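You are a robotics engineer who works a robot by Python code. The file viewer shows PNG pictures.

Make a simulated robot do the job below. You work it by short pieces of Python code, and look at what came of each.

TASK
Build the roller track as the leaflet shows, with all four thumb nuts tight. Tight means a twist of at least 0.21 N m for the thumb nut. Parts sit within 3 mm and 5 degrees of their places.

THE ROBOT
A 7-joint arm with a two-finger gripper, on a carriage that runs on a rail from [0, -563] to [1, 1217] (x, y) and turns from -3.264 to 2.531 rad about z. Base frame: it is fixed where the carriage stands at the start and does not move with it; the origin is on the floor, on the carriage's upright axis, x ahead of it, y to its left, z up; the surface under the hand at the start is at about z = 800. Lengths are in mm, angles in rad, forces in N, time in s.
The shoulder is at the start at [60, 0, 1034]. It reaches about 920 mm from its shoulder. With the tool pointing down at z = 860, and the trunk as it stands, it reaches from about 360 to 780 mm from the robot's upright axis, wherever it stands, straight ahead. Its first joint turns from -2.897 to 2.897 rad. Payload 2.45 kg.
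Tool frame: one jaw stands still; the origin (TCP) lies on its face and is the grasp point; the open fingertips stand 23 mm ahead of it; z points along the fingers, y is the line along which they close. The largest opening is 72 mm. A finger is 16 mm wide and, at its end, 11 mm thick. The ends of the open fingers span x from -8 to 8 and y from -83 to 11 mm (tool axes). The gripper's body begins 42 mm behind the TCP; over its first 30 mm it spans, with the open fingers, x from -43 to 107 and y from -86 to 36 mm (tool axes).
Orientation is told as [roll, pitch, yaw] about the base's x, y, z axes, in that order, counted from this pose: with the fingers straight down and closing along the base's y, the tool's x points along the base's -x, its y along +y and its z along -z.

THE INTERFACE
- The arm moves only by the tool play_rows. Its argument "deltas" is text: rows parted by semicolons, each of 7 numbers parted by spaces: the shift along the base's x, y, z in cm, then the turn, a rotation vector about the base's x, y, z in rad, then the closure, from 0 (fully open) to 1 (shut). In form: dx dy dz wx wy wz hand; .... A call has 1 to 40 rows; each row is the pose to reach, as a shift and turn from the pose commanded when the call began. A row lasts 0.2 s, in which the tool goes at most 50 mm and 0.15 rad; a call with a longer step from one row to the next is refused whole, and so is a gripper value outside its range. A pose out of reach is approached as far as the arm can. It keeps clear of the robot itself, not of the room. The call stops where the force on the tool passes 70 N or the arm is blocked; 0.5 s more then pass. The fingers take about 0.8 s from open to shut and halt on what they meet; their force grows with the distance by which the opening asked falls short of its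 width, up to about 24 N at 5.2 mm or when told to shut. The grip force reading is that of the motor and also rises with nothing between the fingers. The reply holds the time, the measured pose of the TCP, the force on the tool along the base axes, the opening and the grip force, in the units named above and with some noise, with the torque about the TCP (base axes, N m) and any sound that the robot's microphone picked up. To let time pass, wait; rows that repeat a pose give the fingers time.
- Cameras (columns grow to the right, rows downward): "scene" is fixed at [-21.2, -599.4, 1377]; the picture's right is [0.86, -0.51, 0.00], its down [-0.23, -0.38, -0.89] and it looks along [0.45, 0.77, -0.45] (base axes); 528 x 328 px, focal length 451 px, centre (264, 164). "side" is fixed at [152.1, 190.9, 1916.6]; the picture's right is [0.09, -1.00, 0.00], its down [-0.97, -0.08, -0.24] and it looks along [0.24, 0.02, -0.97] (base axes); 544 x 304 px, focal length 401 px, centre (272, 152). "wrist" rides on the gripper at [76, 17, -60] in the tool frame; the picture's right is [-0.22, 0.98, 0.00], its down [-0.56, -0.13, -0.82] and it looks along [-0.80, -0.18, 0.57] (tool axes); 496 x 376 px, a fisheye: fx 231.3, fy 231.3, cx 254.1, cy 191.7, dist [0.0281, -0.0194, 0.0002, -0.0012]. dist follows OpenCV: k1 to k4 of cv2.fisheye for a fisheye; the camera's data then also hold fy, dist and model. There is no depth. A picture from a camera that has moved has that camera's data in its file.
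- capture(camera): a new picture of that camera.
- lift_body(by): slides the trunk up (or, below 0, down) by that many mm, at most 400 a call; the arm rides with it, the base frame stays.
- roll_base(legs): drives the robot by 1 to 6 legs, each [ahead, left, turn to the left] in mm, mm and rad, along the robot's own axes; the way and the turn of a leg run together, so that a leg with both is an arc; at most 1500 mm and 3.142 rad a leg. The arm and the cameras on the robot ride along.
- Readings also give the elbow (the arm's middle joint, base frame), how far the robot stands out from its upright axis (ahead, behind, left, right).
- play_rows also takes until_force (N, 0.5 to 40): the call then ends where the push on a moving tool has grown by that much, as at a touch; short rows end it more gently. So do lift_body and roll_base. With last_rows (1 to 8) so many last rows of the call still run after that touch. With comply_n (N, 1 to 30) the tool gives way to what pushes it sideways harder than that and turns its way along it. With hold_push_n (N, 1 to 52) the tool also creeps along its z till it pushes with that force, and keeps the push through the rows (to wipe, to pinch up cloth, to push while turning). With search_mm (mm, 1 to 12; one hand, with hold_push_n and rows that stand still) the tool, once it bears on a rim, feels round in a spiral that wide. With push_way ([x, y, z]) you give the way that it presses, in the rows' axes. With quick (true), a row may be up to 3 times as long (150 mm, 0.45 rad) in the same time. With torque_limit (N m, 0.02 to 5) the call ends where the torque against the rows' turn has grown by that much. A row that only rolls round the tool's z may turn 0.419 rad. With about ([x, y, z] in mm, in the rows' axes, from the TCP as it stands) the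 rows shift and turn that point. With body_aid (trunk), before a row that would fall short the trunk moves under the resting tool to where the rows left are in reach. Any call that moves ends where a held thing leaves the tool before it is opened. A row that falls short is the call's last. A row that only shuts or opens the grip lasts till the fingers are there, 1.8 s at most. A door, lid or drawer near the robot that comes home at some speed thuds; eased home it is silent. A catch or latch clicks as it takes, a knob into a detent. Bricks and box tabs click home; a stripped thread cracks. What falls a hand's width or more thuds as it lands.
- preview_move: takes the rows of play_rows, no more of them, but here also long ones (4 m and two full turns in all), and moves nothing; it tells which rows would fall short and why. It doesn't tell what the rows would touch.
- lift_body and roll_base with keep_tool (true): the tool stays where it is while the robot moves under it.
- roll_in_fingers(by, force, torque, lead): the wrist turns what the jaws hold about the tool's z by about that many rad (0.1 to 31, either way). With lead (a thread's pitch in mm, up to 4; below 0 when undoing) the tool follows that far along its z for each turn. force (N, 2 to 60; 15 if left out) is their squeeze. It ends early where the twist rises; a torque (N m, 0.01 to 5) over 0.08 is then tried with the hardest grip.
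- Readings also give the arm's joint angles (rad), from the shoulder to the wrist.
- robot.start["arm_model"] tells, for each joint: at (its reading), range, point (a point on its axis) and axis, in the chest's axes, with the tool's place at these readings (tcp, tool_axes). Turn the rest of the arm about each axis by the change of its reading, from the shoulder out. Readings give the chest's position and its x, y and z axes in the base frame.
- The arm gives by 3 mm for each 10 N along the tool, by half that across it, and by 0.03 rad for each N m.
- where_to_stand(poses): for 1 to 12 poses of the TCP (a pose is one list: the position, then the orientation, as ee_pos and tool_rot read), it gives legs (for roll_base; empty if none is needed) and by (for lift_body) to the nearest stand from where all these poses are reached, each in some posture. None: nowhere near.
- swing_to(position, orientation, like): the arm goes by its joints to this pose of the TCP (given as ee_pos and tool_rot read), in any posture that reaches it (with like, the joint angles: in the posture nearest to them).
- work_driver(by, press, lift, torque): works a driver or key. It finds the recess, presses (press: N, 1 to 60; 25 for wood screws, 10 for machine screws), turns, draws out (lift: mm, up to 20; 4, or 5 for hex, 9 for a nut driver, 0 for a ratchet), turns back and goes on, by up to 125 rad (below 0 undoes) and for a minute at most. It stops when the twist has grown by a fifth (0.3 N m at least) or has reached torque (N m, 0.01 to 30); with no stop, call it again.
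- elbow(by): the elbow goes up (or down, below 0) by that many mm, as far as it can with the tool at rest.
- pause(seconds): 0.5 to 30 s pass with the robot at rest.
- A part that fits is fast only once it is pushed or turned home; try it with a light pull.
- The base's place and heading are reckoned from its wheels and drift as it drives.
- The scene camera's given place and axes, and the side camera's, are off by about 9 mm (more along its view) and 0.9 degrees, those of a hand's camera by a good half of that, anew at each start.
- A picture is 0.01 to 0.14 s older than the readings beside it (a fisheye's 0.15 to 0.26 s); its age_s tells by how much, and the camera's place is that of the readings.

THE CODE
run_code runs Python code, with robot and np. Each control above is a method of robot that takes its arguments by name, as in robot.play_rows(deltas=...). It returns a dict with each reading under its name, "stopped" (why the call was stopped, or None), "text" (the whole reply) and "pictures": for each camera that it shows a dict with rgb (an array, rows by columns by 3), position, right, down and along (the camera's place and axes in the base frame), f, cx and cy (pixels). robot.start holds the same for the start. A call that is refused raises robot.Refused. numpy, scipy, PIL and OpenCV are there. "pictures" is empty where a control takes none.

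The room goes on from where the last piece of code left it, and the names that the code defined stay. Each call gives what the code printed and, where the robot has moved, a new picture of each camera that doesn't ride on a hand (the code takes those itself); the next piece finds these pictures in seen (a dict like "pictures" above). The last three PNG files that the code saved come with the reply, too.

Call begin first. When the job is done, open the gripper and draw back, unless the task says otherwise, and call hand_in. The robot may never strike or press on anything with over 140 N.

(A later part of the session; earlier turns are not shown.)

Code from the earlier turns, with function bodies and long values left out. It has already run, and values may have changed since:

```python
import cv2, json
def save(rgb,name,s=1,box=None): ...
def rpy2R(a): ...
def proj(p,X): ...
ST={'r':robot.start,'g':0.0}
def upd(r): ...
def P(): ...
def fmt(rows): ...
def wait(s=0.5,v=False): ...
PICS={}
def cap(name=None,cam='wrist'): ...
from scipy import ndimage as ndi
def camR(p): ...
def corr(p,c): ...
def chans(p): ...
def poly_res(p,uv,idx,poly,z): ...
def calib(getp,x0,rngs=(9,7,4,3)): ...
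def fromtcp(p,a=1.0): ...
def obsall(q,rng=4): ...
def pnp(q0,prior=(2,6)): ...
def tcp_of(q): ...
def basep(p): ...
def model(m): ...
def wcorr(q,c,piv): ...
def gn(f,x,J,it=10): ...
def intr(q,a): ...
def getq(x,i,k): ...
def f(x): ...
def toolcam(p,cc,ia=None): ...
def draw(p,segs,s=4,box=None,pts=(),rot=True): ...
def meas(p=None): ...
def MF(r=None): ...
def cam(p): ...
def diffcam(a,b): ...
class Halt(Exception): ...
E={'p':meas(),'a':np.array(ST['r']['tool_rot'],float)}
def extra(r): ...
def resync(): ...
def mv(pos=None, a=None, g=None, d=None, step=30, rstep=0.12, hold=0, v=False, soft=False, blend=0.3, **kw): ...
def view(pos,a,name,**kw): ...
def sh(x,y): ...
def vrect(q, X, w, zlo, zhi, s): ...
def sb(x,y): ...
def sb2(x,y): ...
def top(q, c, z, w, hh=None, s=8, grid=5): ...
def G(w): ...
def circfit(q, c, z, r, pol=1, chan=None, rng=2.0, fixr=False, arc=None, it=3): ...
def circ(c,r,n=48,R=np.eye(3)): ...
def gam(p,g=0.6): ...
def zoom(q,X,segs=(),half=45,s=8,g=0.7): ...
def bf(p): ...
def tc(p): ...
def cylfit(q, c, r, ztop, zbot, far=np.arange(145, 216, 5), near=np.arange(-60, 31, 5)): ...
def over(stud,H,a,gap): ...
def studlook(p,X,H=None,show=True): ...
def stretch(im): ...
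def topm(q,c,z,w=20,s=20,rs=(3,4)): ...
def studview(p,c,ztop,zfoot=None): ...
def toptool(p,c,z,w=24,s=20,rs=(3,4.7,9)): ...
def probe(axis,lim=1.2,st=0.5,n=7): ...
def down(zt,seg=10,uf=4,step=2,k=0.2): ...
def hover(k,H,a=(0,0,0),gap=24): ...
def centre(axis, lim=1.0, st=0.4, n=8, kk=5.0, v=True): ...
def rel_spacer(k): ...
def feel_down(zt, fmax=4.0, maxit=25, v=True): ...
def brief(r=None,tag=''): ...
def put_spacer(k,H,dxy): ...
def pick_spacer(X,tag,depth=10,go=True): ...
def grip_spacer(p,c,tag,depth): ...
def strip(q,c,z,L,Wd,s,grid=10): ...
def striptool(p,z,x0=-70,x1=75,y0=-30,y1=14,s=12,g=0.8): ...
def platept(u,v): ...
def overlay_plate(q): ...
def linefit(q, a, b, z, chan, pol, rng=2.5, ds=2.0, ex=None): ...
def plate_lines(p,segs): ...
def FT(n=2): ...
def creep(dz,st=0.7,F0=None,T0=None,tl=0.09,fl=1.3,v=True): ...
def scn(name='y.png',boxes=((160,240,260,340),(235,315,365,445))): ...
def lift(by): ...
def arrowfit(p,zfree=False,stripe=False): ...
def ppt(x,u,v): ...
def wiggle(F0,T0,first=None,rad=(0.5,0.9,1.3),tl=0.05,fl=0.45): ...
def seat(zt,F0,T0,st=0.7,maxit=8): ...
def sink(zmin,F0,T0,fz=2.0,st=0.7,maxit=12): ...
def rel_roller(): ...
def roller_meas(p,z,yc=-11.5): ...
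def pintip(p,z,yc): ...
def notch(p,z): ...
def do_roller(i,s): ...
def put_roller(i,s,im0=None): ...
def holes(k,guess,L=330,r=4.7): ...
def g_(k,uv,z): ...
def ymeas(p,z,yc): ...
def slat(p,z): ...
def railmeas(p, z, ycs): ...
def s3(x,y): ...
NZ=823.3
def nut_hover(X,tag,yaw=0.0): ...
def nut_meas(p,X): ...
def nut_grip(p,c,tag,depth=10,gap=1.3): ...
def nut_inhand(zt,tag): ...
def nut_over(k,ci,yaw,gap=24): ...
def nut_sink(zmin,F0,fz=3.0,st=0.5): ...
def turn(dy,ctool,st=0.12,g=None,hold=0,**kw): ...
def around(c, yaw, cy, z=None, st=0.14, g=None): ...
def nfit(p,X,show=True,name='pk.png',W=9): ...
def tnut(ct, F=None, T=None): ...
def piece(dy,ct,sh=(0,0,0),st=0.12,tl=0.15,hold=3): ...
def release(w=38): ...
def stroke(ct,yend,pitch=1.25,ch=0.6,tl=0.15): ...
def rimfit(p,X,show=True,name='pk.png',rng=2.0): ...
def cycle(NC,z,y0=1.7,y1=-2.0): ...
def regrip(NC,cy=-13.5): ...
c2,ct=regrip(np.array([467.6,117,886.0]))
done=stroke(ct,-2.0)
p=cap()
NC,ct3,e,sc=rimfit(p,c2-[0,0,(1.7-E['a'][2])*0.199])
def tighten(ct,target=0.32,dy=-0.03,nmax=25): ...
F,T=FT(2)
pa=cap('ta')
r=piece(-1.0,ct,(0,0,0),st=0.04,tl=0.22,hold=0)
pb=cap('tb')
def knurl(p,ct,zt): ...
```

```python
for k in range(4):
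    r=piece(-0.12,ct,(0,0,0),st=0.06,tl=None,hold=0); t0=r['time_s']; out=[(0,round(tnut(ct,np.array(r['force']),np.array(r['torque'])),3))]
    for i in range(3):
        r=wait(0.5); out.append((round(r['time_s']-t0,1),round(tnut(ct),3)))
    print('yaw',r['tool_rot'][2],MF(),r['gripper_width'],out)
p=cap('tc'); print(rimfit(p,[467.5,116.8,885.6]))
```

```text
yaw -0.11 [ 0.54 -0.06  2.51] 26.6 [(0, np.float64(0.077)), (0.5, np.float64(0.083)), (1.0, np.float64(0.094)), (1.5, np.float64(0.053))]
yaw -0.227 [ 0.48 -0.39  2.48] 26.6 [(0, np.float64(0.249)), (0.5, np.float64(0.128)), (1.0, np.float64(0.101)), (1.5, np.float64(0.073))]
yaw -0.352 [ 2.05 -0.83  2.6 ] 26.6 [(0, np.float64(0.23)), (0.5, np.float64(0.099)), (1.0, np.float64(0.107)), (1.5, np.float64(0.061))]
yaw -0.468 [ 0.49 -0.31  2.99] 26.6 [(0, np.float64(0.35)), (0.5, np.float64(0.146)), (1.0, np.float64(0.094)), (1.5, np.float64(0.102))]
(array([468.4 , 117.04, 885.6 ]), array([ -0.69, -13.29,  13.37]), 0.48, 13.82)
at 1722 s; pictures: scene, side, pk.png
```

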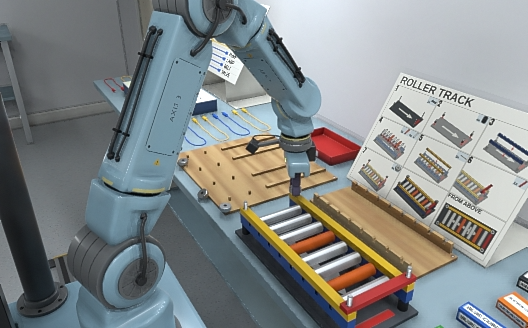

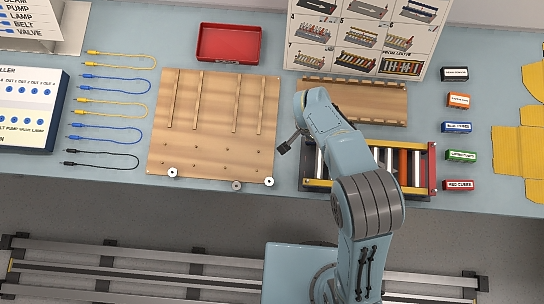

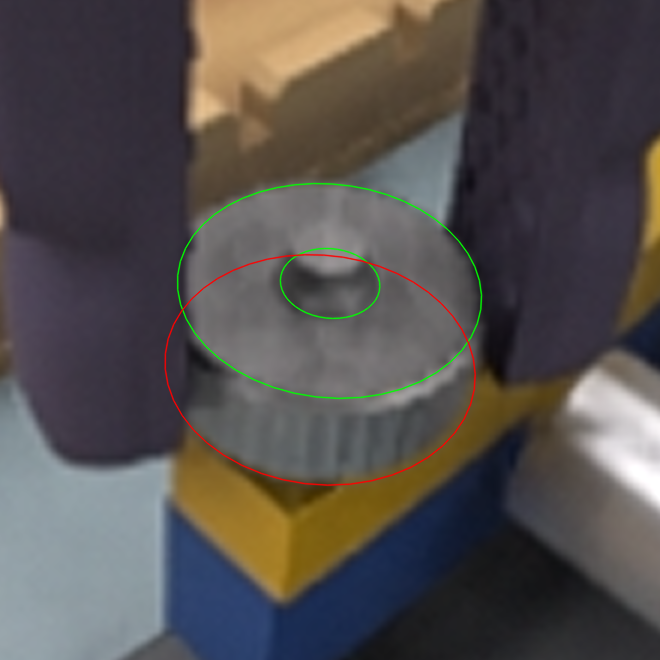

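```python
print(E)
r=upd(robot.roll_in_fingers(by=0.8,force=24,torque=0.3,lead=1.25)); print(r['text'])
resync(); ST['g']=G(r['gripper_width']); print(E)
wait(0.5,True); p=cap('td'); print(rimfit(p,[468,117,885.6]))
```

```text
{'p': array([473.64, 128.83, 898.61]), 'a': array([-0.  ,  0.  , -0.48])}
time_s: 1727.5
ee_pos: [479.0, 131.0, 899.3]
tool_rot: [-0.001, 0.004, -1.274]
force: [3.4, 5.0, 0.9]
mean force: [3.03, 3.41, 0.23]
torque: [0.08, -0.06, 0.03]
gripper_width: 41.2
grip_force: 0.1
joint angles: [-0.466, 0.401, -0.208, 2.005, -0.105, 0.871, 1.23]
elbow: [236.7, 78.5, 1293.8]
trunk travel left (down, up): [-417.0, 173.0]
robot x, y, heading: [-1.8, -0.7, 0.001]
stands out: [536.0, 228.0, 1427.0, 773.0]
chest position: [0.3, 0.7, 934.1]
chest axes: [[1.0, 0.0, -0.0002], [0.0, 1.0, -0.0002], [0.0002, 0.0002, 1.0]]
fingers rolled: 0.803
strokes: 1
{'p': array([477.92, 131.13, 898.92]), 'a': array([-0.  ,  0.  , -1.27])}
 t 1728.0 pos [479.0, 131.0, 899.3] est [477.9 131.1 898.9] rot [-0.001, 0.004, -1.274] F [3.33, 3.59, 0.49] T [0.08, -0.03, 0.03] w 41.2 gf 0.1 
(array([469.08, 117.52, 885.6 ]), array([-10.51, -12.53,  13.23]), 0.16, 12.87)
at 1728 s; pictures: scene, side, pk.png
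```

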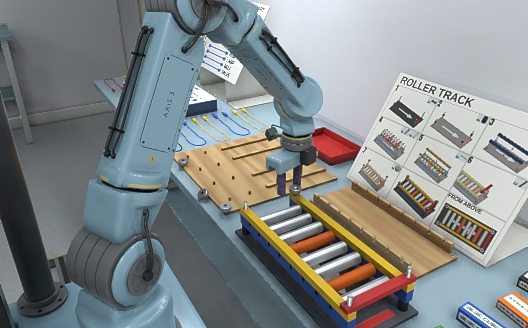

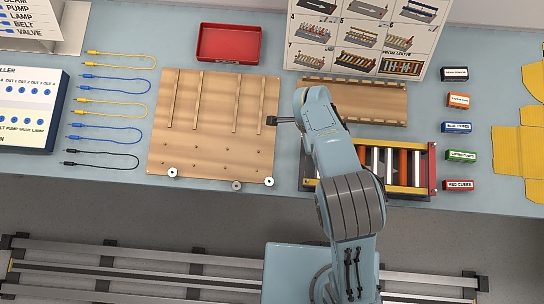

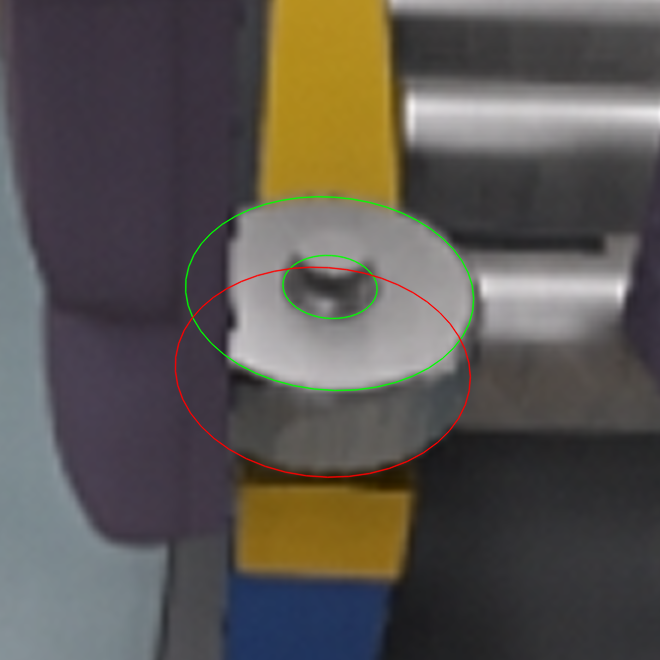

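```python
R=rpy2R(E['a']); mv(d=R@np.array([0,5,0]),hold=2,blend=0,v=True,g=G(40)); print(FT(1))
mv(d=R@np.array([-10,0,0]),hold=2,blend=0,step=4,v=True)
wait(0.5); p=cap(); c,ct,e,sc=rimfit(p,[469,117.5,885.6]); print(c,ct,e,sc,MF())
E['p']=0.5*(E['p']+meas(p))
around(c,1.0,-18.5,z=898.5,g=G(38)); wait(0.5); p=cap(); print(rimfit(p,c))
```

```text
t 1729.0 pos [481.5, 130.3, 898.5] est [482.7 132.6 898.9] rot [-0.002, 0.004, -1.27] F [-0.16, -0.26, 0.01] T [0.02, 0.0, -0.01] w 39.8 gf 0.0 
(array([ 0.15, -0.08,  0.2 ]), array([-0.01, -0.01,  0.01]))
 t 1730.6 pos [485.3, 120.8, 897.3] est [485.6 123.  898.9] rot [-0.002, 0.004, -1.27] F [0.21, 0.05, 0.36] T [-0.01, -0.01, 0.0] w 39.8 gf 0.1 
[468.5  117.32 885.6 ] [  1.18 -16.1   11.84] 0.15 12.77 [ 0.    0.3  -0.32]
 t 1735.1 pos [453.7, 129.1, 899.0] est [452.9 127.3 898.5] rot [-0.002, -0.002, 1.003] F [-0.41, -0.26, 0.02] T [-0.02, 0.01, 0.01] w 38.5 gf 0.0 
(array([467.04, 116.29, 885.6 ]), array([  3.11, -17.8 ,  13.08]), 0.34, 13.3)
at 1736 s; pictures: scene, side, pk.png
```

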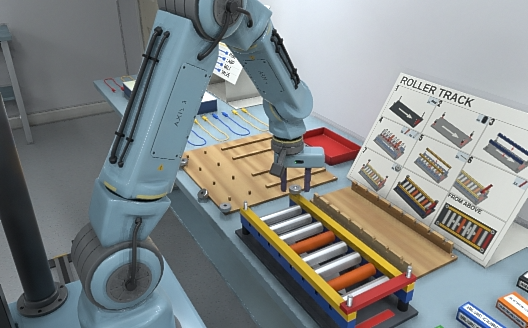

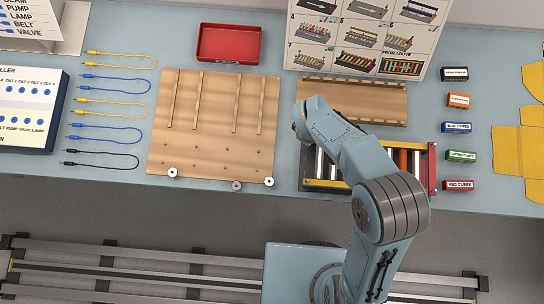

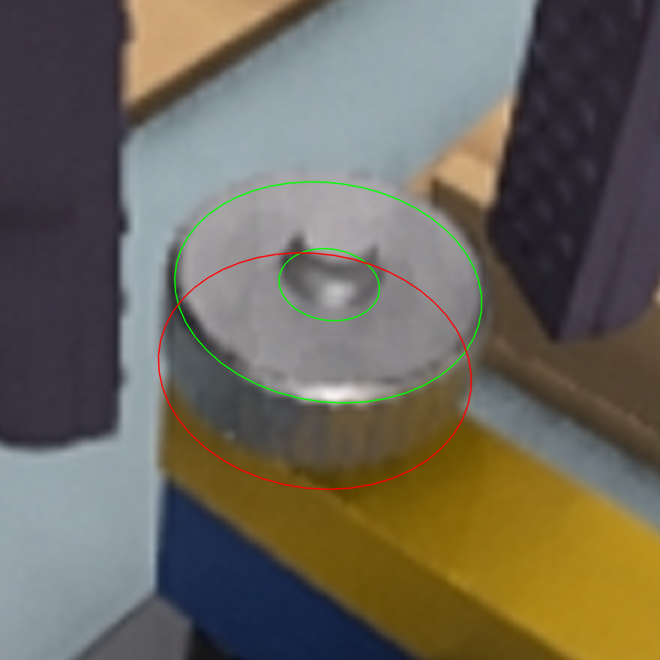

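```python
R=rpy2R(E['a']); mv(d=R@np.array([1.7,-4.0,0]),hold=3,blend=0,step=3); mv(g=1,hold=5,blend=0,v=True); wait(0.5); p=cap(); print(rimfit(p,[468,117,885.6]),MF())
ct=np.array([0,-13.05,13])
def snug(ct,target=0.33,nmax=12,dy=-0.12,need=2):
    log=[]
    for k in range(nmax):
        F=MF(); sh=np.array([np.clip(F[0]*0.12,-.4,.4),np.clip(F[1]*0.12,-.4,.4),np.clip(F[2]*0.15,-.4,.4)])
        r=piece(dy,ct,sh,st=0.06,tl=None,hold=0); tw=tnut(ct,np.array(r['force']),np.array(r['torque'])); log.append(tw); ex=[l for l in extra(r) if 'changed by' not in l]
        r2=wait(0.5); print('  yaw %.2f'%r['tool_rot'][2],r['force'],r['torque'],'twist %.3f then %.3f'%(tw,tnut(ct)),'w',r['gripper_width'],ex)
        if ex or sum(t>=target for t in log)>=need: break
    return log
log=snug(ct,nmax=4)
p=cap(); print(rimfit(p,[468,117,885.6]),MF())
```

```text
t 1738.6 pos [456.7, 123.2, 899.5] est [455.4 123.7 898.5] rot [-0.005, -0.002, 1.001] F [2.95, -1.72, -0.04] T [0.03, -0.05, 0.04] w 26.8 gf 24.4 
(array([467.48, 115.95, 885.6 ]), array([  0.93, -12.99,  13.39]), 0.3, 13.36) [ 3.97 -2.27 -0.14]
  yaw 0.89 [2.4, -1.8, 0.5] [0.01, 0.03, 0.19] twist 0.188 then 0.098 w 26.8 []
  yaw 0.76 [3.4, -2.3, -0.4] [-0.05, -0.05, 0.06] twist 0.049 then 0.103 w 26.8 []
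  yaw 0.64 [2.1, -0.6, -0.1] [0.02, -0.02, 0.05] twist 0.033 then -0.033 w 26.4 []
  yaw 0.53 [-1.1, -2.0, 0.5] [-0.02, -0.04, 0.17] twist 0.195 then 0.161 w 26.4 []
(array([466.27, 116.31, 885.6 ]), array([  0.63, -12.47,  13.28]), 0.23, 13.6) [-0.72 -2.02  0.16]
at 1744 s; pictures: scene, side, pk.png
```

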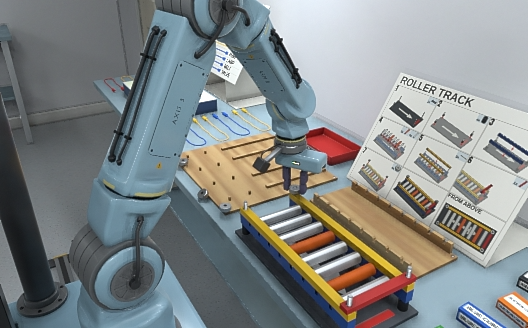

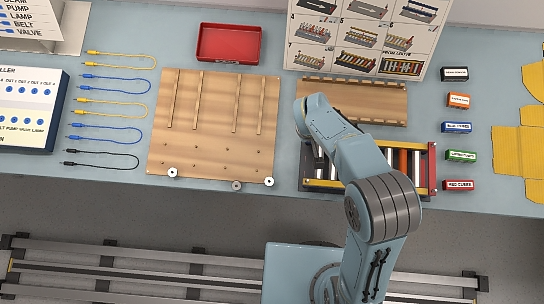

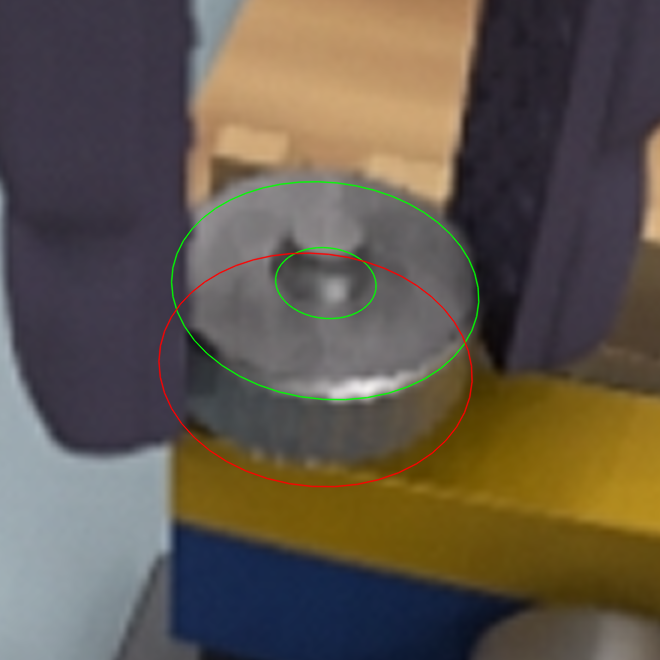

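```python
s=robot.capture(camera='scene')['pictures']['scene']; s2=robot.capture(camera='side')['pictures']['side']
def cmp(name='s.png'):
    s=robot.capture(camera='scene')['pictures']['scene']
    a=PICS['scene_pre']['rgb'][170:328,225:430]; b=s['rgb'][170:328,225:430]
    m=np.dstack([a.mean(2),b.mean(2),b.mean(2)])
    save(np.hstack([b,m]),name,4)
cmp()
a=PICS['side_pre']['rgb'][105:215,285:450]; b=s2['rgb'][105:215,285:450]
save(np.hstack([b,np.dstack([a.mean(2),b.mean(2),b.mean(2)])]),'s2.png',5)
```

```text
at 1744 s; pictures: s.png, s2.png
```

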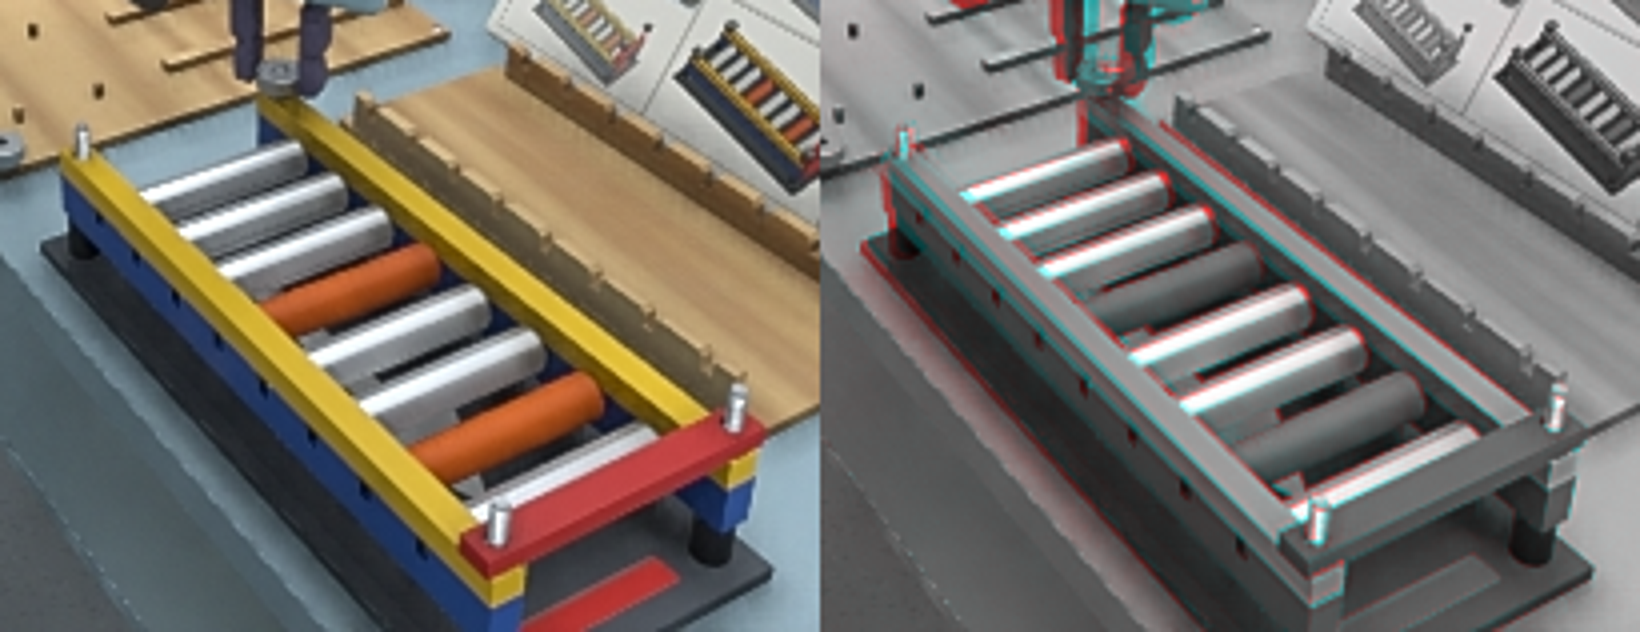

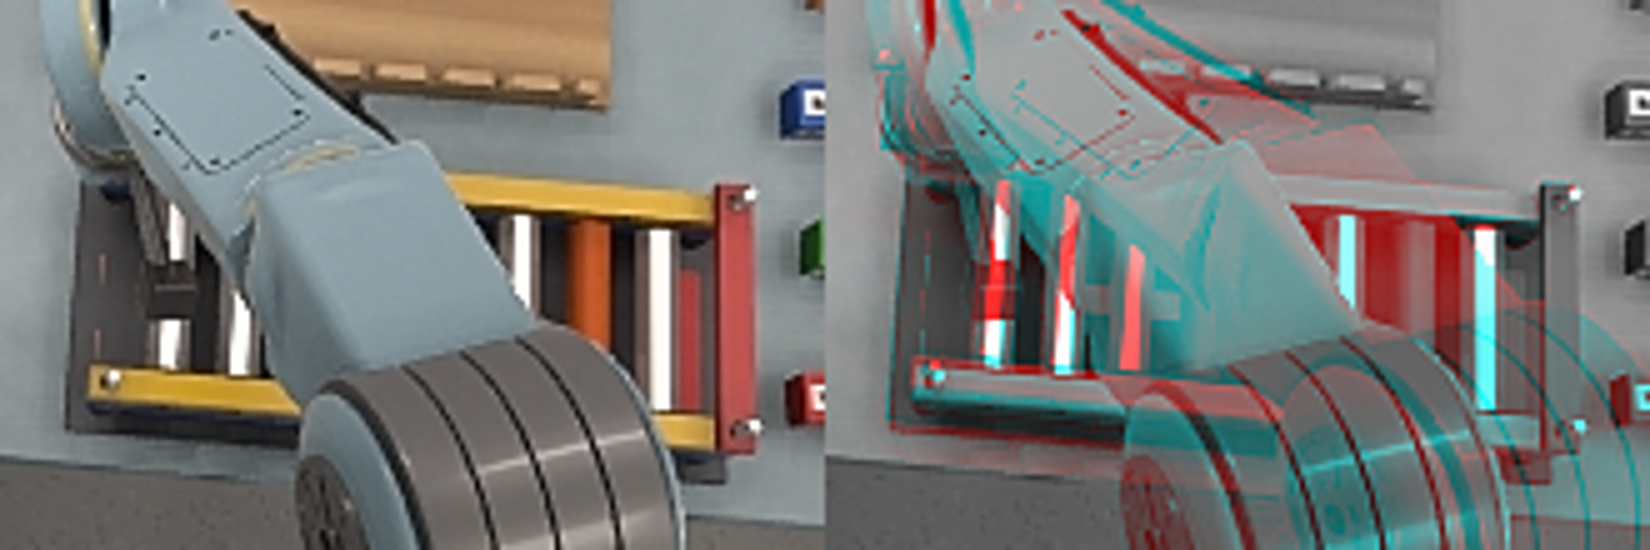

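```python
def kprof(p,ct=(0,-13.05),zt=13.0):
    q=tc(p); th=np.radians(np.arange(-45,66,0.25)); zz=zt+np.arange(2,8,0.15)
    X=np.stack([ct[0]+14*np.cos(th)[None,:]+0*zz[:,None],ct[1]+14*np.sin(th)[None,:]+0*zz[:,None],zz[:,None]+0*th[None,:]],-1)
    U=proj(q,X).astype(np.float32); im=cv2.remap(np.ascontiguousarray(p['rgb']),U[...,0],U[...,1],cv2.INTER_CUBIC).astype(float).mean(2).mean(0)
    return im-ndi.gaussian_filter1d(im,20)
for tl in (0.2,0.28):
    y0=ST['r']['tool_rot'][2]; F,T=FT(2); b=tnut(ct,F,T)
    r=piece(-0.5,ct,(0,0,0),st=0.05,tl=tl,hold=0); print('limit',tl,'base %.3f'%b,'turned %.3f'%(r['tool_rot'][2]-y0),r['force'],r['torque'],r['gripper_width'])
pr=[]
for i in range(10):
    wait(0.5); pr.append(np.mean([kprof(cap()) for _ in range(2)],0)); r=piece(-0.04,ct,(0,0,0),st=0.04,tl=None,hold=0); print(r['tool_rot'][2],r['torque'][2],r['gripper_width'],end=' | ')
pr=np.array(pr); save(np.repeat(np.clip(128+pr*14,0,255),30,0),'kn.png',2)
```

```text
STOP stopped in row 3: the torque grew by the amount asked; the commanded pose is now the measured one ['stopped in row 3: the torque grew by the amount asked; the commanded pose is now the measured one']
limit 0.2 base 0.115 turned -0.051 [0.3, -0.2, 0.6] [-0.01, 0.0, -0.01] 26.4
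limit 0.28 base 0.009 turned -0.487 [0.5, -0.7, 0.4] [0.02, 0.01, 0.24] 26.4
-0.042 0.29 26.4 | -0.082 0.34 26.4 | -0.123 0.29 26.4 | -0.165 0.25 26.5 | -0.203 0.24 26.5 | -0.245 0.21 26.5 | -0.288 0.11 26.5 | -0.326 0.21 26.5 | -0.368 0.15 26.5 | -0.41 0.14 26.5 |
at 1759 s; pictures: scene, side, kn.png
```

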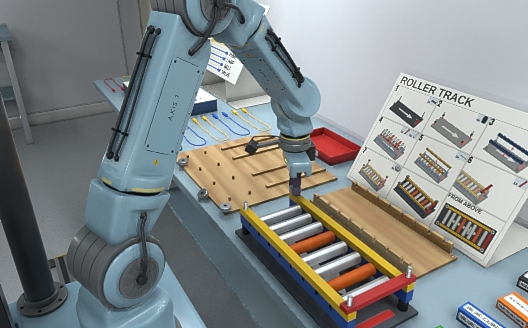

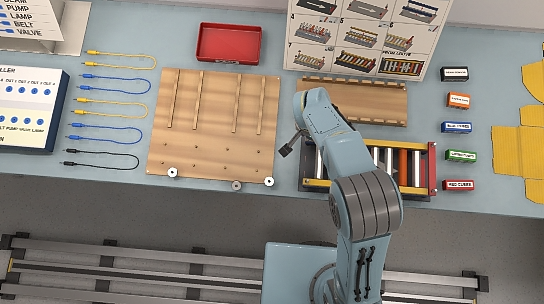

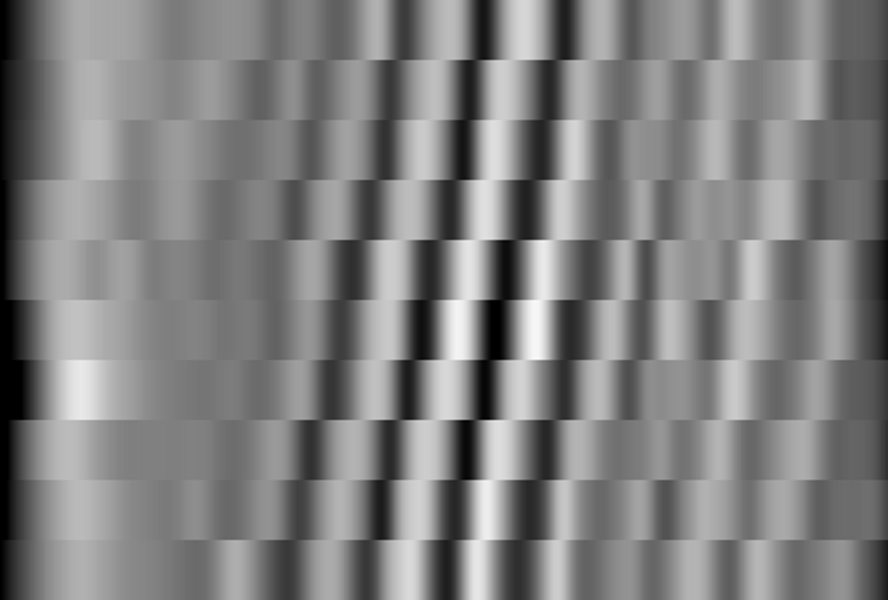

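```python
TH=np.arange(-45,66,0.25)
def kphase(pr,per=10.0):
    w=np.exp(-0.5*((TH-14)/13)**2); z=(w*pr*np.exp(-2j*np.pi*TH/per)).sum()/w.sum(); return -np.angle(z)*per/2/np.pi,abs(z)
print([np.round(kphase(x),1) for x in pr])
for per in (9,9.5,10,10.5,11.25): print(per,np.mean([kphase(x,per)[1] for x in pr]))
def film(ct,n,dy=-0.1,zt=13.0,name='kn.png'):
    pr=[]; wait(0.5); pr.append(np.mean([kprof(cap(),zt=zt) for _ in range(2)],0)); y=ST['r']['tool_rot'][2]; out=[]
    for i in range(n):
        F=MF(); sh=np.array([np.clip(F[0]*0.1,-.3,.3),np.clip(F[1]*0.1,-.3,.3),np.clip(F[2]*0.1,-.3,.3)])
        r=piece(dy,ct,sh,st=abs(dy),tl=None,hold=0); tw=tnut(ct,np.array(r['force']),np.array(r['torque'])); ex=[l for l in extra(r) if 'changed by' not in l]
        r2=wait(0.5); pr.append(np.mean([kprof(cap(),zt=zt) for _ in range(2)],0)); y2=r2['tool_rot'][2]
        a,m1=kphase(pr[-2]); b,m2=kphase(pr[-1]); turn_=np.degrees(y-y2); slip=((a-b)-turn_/2+5)%10-5+turn_/2; y=y2
        print('  yaw %.2f twist %.2f then %.2f  hand %.1f deg, nut %.1f deg (contrast %.1f)'%(y2,tw,tnut(ct),turn_,turn_-slip,min(m1,m2)),np.round(MF(),1),r['gripper_width'],ex); out.append((tw,turn_-slip,min(m1,m2)))
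        if ex: break
    pr=np.array(pr); save(np.repeat(np.clip(128+pr*14,0,255),20,0),name,2); return np.array(out)
o=film(ct,14)
p=cap(); print(rimfit(p,[468,117,885.6]),MF())
```

```text
[array([0.5, 2.2]), array([-1.6,  2. ]), array([-2.7,  2.4]), array([-4.3,  2.4]), array([3.4, 2.8]), array([2. , 3.1]), array([0.5, 2.5]), array([-2. ,  2.5]), array([-3.6,  2.4]), array([-5. ,  2.3])]
9 2.410414149257048
9.5 2.5732650845820886
10 2.4634046856900342
10.5 2.199077238088535
11.25 1.7102020427507498
  yaw -0.51 twist 0.07 then 0.03  hand 5.9 deg, nut -0.0 deg (contrast 3.2) [-0.3  3.2 -0.4] 26.5 []
  yaw -0.61 twist 0.18 then 0.12  hand 5.7 deg, nut 1.3 deg (contrast 3.2) [ 0.3  3.2 -0.2] 26.6 []
  yaw -0.71 twist 0.29 then 0.14  hand 5.4 deg, nut 0.7 deg (contrast 2.8) [-0.6  0.9  0.2] 26.6 []
  yaw -0.81 twist 0.25 then 0.13  hand 6.0 deg, nut -0.1 deg (contrast 2.6) [ 0.5  2.7 -0.2] 26.9 []
  yaw -0.91 twist 0.13 then 0.14  hand 5.7 deg, nut 0.2 deg (contrast 2.5) [ 0.2 -0.1  0.4] 26.9 []
  yaw -1.01 twist 0.15 then 0.12  hand 5.6 deg, nut 1.3 deg (contrast 1.5) [ 3.   0.8 -0.4] 26.9 []
  yaw -1.11 twist 0.03 then -0.04  hand 5.9 deg, nut 0.1 deg (contrast 1.5) [1.1 1.2 0.4] 26.5 []
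  yaw -1.21 twist 0.24 then 0.10  hand 5.8 deg, nut 1.1 deg (contrast 1.3) [ 0.1  1.8 -2.8] 26.5 []
  yaw -1.31 twist 0.24 then 0.11  hand 5.7 deg, nut 1.3 deg (contrast 1.0) [ 1.7  2.6 -0.2] 26.5 []
  yaw -1.41 twist 0.19 then 0.13  hand 5.5 deg, nut -0.2 deg (contrast 0.4) [ 3.6  1.6 -0.3] 26.9 []
  yaw -1.51 twist 0.15 then 0.14  hand 6.0 deg, nut 2.4 deg (contrast 0.1) [4.7 1.2 0. ] 26.9 []
  yaw -1.61 twist 0.11 then 0.10  hand 5.8 deg, nut 2.1 deg (contrast 0.1) [1.8 0.3 3. ] 26.9 []
  yaw -1.71 twist 0.11 then 0.11  hand 5.7 deg, nut 0.9 deg (contrast 0.3) [-0.2 -0.1 -0.4] 26.3 []
  yaw -1.81 twist 0.29 then 0.17  hand 5.6 deg, nut 2.0 deg (contrast 0.6) [2.  1.4 0.4] 26.3 []
(array([468.41, 116.  , 885.6 ]), array([ -2.28, -12.84,  13.93]), 0.14, 12.98) [1.98 1.35 0.39]
at 1774 s; pictures: scene, side, kn.png, pk.png
```

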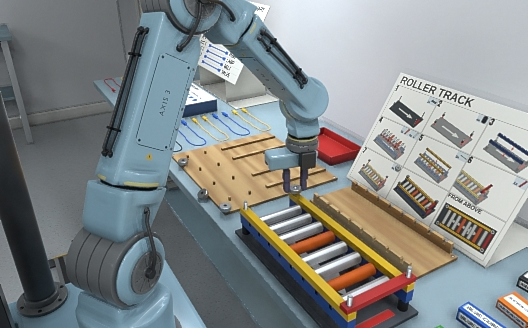

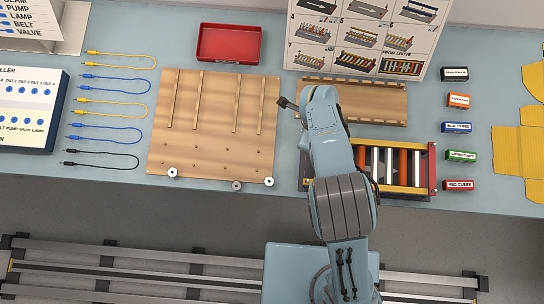

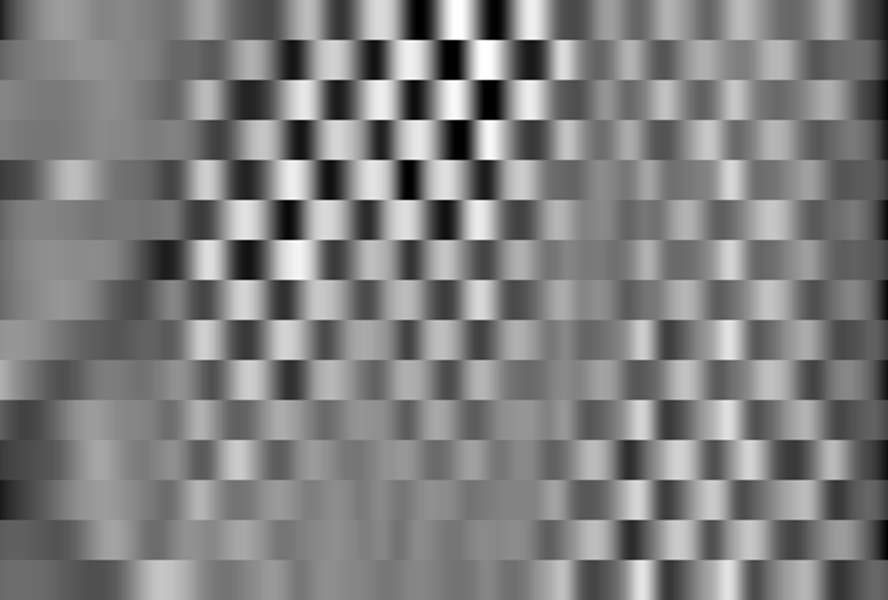

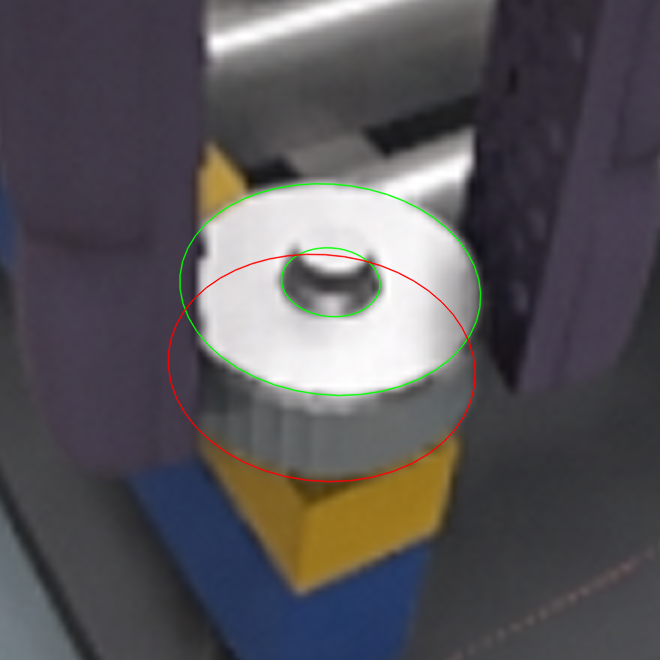

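```python
r=mv(d=[7.0,1.5,0],step=1.0,hold=3,blend=0,v=True)
F=MF(); r=mv(d=[np.clip(F[0]*0.2,-1.2,1.2),np.clip(F[1]*0.2,-1.2,1.2),0],hold=3,blend=0,v=True)
release(); wait(0.5,True); p=cap(); c,ct3,e,sc=rimfit(p,[474,117.5,885.6],rng=3); print(c,ct3,e,sc)
mv(d=[0,0,20],step=5); mv(pos=[None,None,965]); cmp()
```

```text
t 1776.4 pos [482.9, 115.3, 899.3] est [481.8 115.3 899.5] rot [-0.016, -0.009, -1.81] F [-16.82, -3.48, 1.69] T [-0.06, 0.3, 0.16] w 26.7 gf 24.4 
Traceback (most recent call last):
  File "code132", line 1, in <module>
    r=mv(d=[7.0,1.5,0],step=1.0,hold=3,blend=0,v=True)
  File "code23", line 38, in mv
    if not ('until_force' in kw or special or 'torque_limit' in kw or soft): raise Halt('off by %.1f mm %.3f rad'%(err,rerr))
                                                                             ^^^^^^^^^^^^^^^^^^^^^^^^^^^^^^^^^^^^^^^^^^^^^^^^
Halt: off by 6.6 mm 0.016 rad
at 1776 s; pictures: scene, side
```

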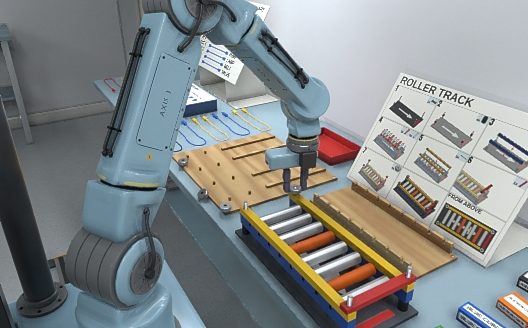

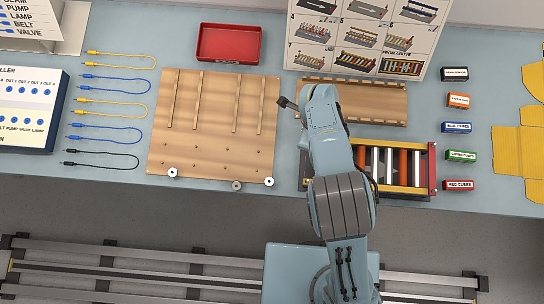

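```python
def raw(d,hold=2):
    r=upd(robot.play_rows(deltas=fmt([list(d)+[0,0,0,ST['g']]]*(1+hold)))); return r
def nutpos(z=885.6,X=None):
    p=cap(); q=tc(p); t,R=bf(p); X=t+R@np.array([-1.5,-13,t[2]-z]) if X is None else X
    return rimfit(p,[X[0],X[1],z])
wait(0.5,True); print(nutpos())
for i in range(9):
    r=raw([1.0,0.15,0]); F=MF(); wait(0.5); c=nutpos()[0]; print(i,P(),F,MF(),c)
    if np.hypot(F[0],F[1])>27 or c[0]>475.3: break
for i in range(14):
    F=MF()
    if np.hypot(F[0],F[1])<2: break
    raw([np.clip(F[0]*0.2,-2,2),np.clip(F[1]*0.2,-2,2),0],hold=3)
resync(); wait(0.5,True); print(nutpos()); cmp()
```

```text
t 1776.9 pos [482.9, 115.3, 899.3] est [481.8 115.3 899.5] rot [-0.016, -0.009, -1.81] F [-17.35, -3.36, 0.95] T [-0.05, 0.35, 0.18] w 26.7 gf 23.8 
(array([468.03, 115.68, 885.6 ]), array([ -2.76, -13.25,  14.12]), 0.16, 13.12)
0 [483.4 116.9 900. ] [-19.19  -5.26   1.78] [-19.    -5.06   1.82] [467.99 116.11 885.6 ]
1 [484.2 117.6 899. ] [-19.92  -3.17  -0.27] [-19.22  -2.89  -0.06] [469.76 117.38 885.6 ]
2 [485.5 117.3 899.4] [-19.94  -1.18  -0.45] [-20.16  -0.73  -0.7 ] [470.31 115.99 885.6 ]
3 [487.  118.5 899.5] [-19.21  -0.59  -0.01] [-19.5   -0.53   0.35] [471.87 116.47 885.6 ]
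4 [487.2 118.5 899.5] [-21.32  -1.06   3.04] [-21.57  -1.12   2.68] [471.8  116.07 885.6 ]
5 [488.9 118.6 898.9] [-19.65   0.9    2.14] [-20.25   0.9    1.97] [473.59 116.86 885.6 ]
6 [488.9 118.6 898.9] [-19.82   0.63   1.56] [-20.33   0.44   2.31] [473.58 116.83 885.6 ]
7 [490.6 120.  898.2] [-20.53   0.76   2.25] [-20.62   0.78   1.12] [474.84 116.61 885.6 ]
8 [491.3 119.9 898.8] [-19.33   0.98   0.71] [-19.18   1.    -0.12] [481.08 123.27 885.6 ]
 t 1794.5 pos [490.2, 120.3, 898.0] est [489.1 119.  898.3] rot [-0.009, -0.003, -1.813] F [0.08, 0.2, 0.44] T [0.03, 0.15, -0.04] w 26.1 gf 23.5 
(array([475.21, 116.18, 885.6 ]), array([ -6.06, -12.63,  12.84]), 0.11, 13.03)
at 1795 s; pictures: scene, side, pk.png, s.png
```

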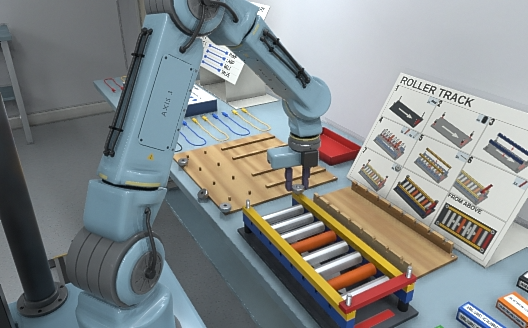

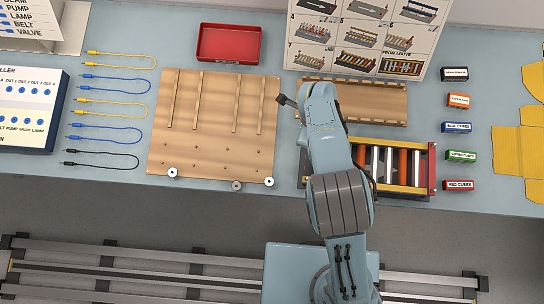

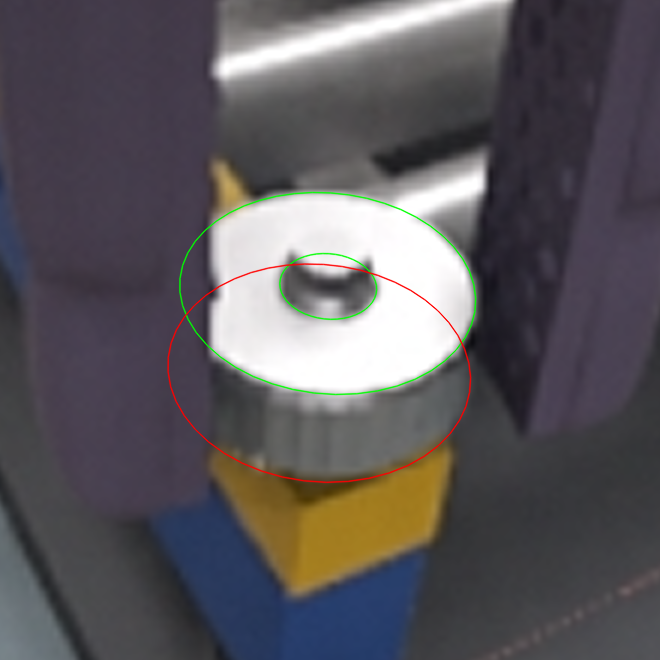

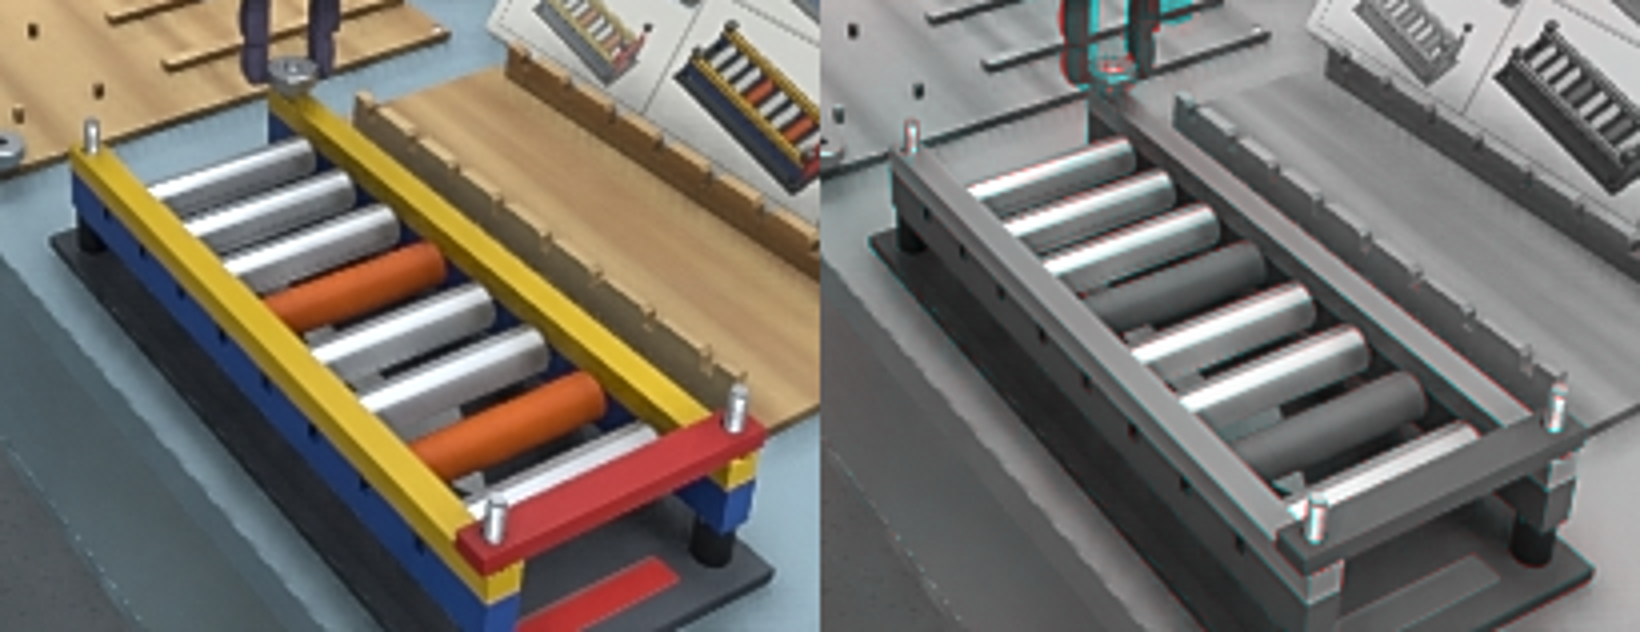

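```python
E['a']=np.array([0,0,E['a'][2]])
release(); wait(0.5,True)
mv(d=[0,0,20],step=5); mv(pos=[None,None,965]); 
mv([430,170,965],[0,0,0]); 
p=view([400,260,930],[0,0,0],'nb',v=True); save(p['rgb'],'w.png',2)
save(strip(cam(p),[370,350],NZ,330,120,4),'st.png')
```

```text
t 1796.9 pos [494.7, 119.5, 898.5] est [493.4 117.9 898.3] rot [-0.009, -0.005, -1.813] F [-0.13, 0.09, 0.02] T [-0.01, 0.02, -0.03] w 38.2 gf 0.0 
 t 1804.3 pos [399.5, 260.5, 931.4] est [399.8 260.2 930.4] rot [-0.004, -0.005, -0.002] F [-0.2, 0.3, 0.1] T [-0.01, 0.0, -0.01] w 38.2 gf 0.1
at 1805 s; pictures: scene, side, w.png, st.png
```

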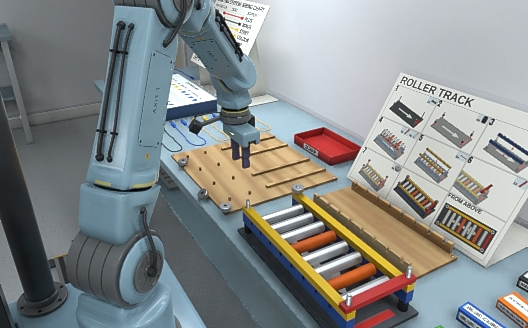

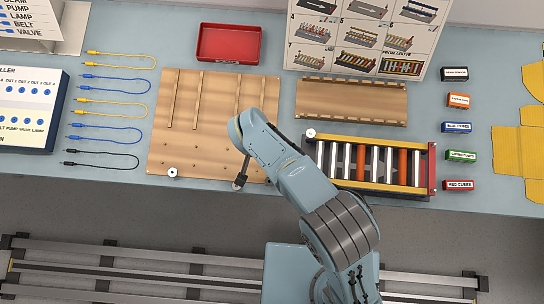

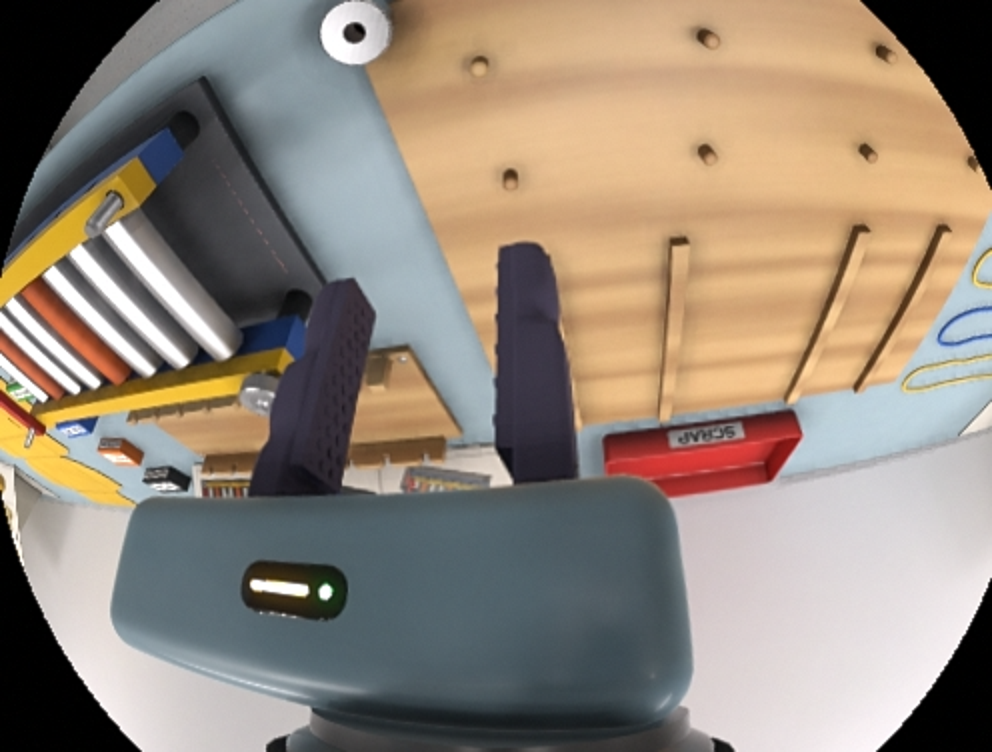

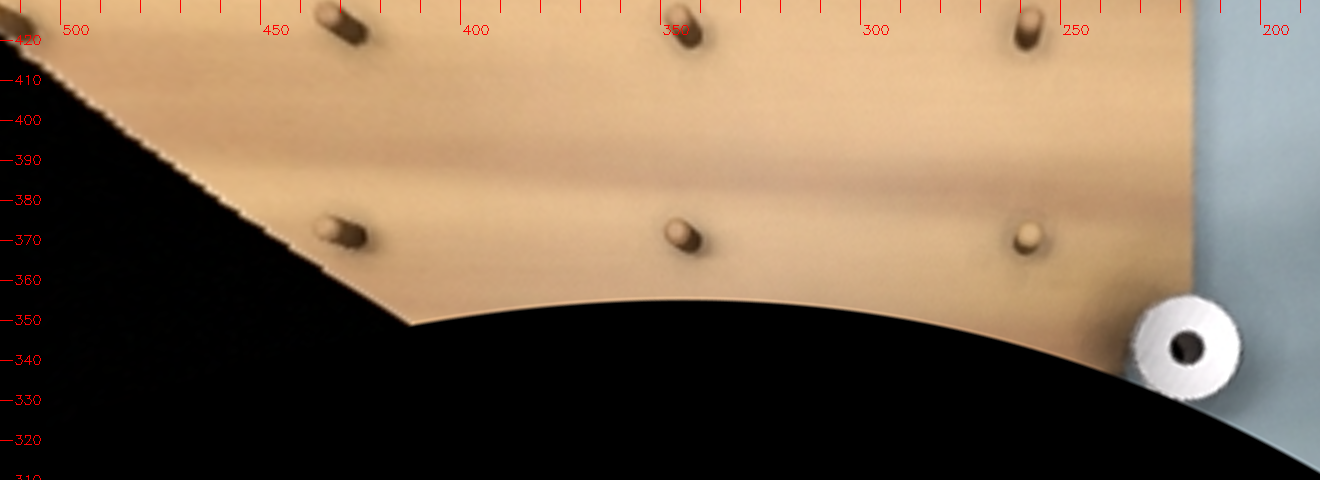

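```python
p,c,r_=nut_hover([344,219.3,NZ],'n4'); brief(); print(bf(p)[0])
save(p['rgb'],'w.png',2)
```

```text
[344.35 218.6  823.3 ] 4.3206749289722035 0.06886954898234965 [343.73 218.76 823.3 ] 12.748020935703654 0.1690859408940728
 t 1808.1 pos [343.9, 235.9, 857.0] est [344.  235.5 857.8] rot [-0.003, -0.004, -0.001] F [0.25, 0.31, -0.05] T [0.01, -0.01, -0.02] w 37.9 gf 0.2 
[343.25 235.71 857.31]
at 1808 s; pictures: scene, side, pk.png, w.png
```

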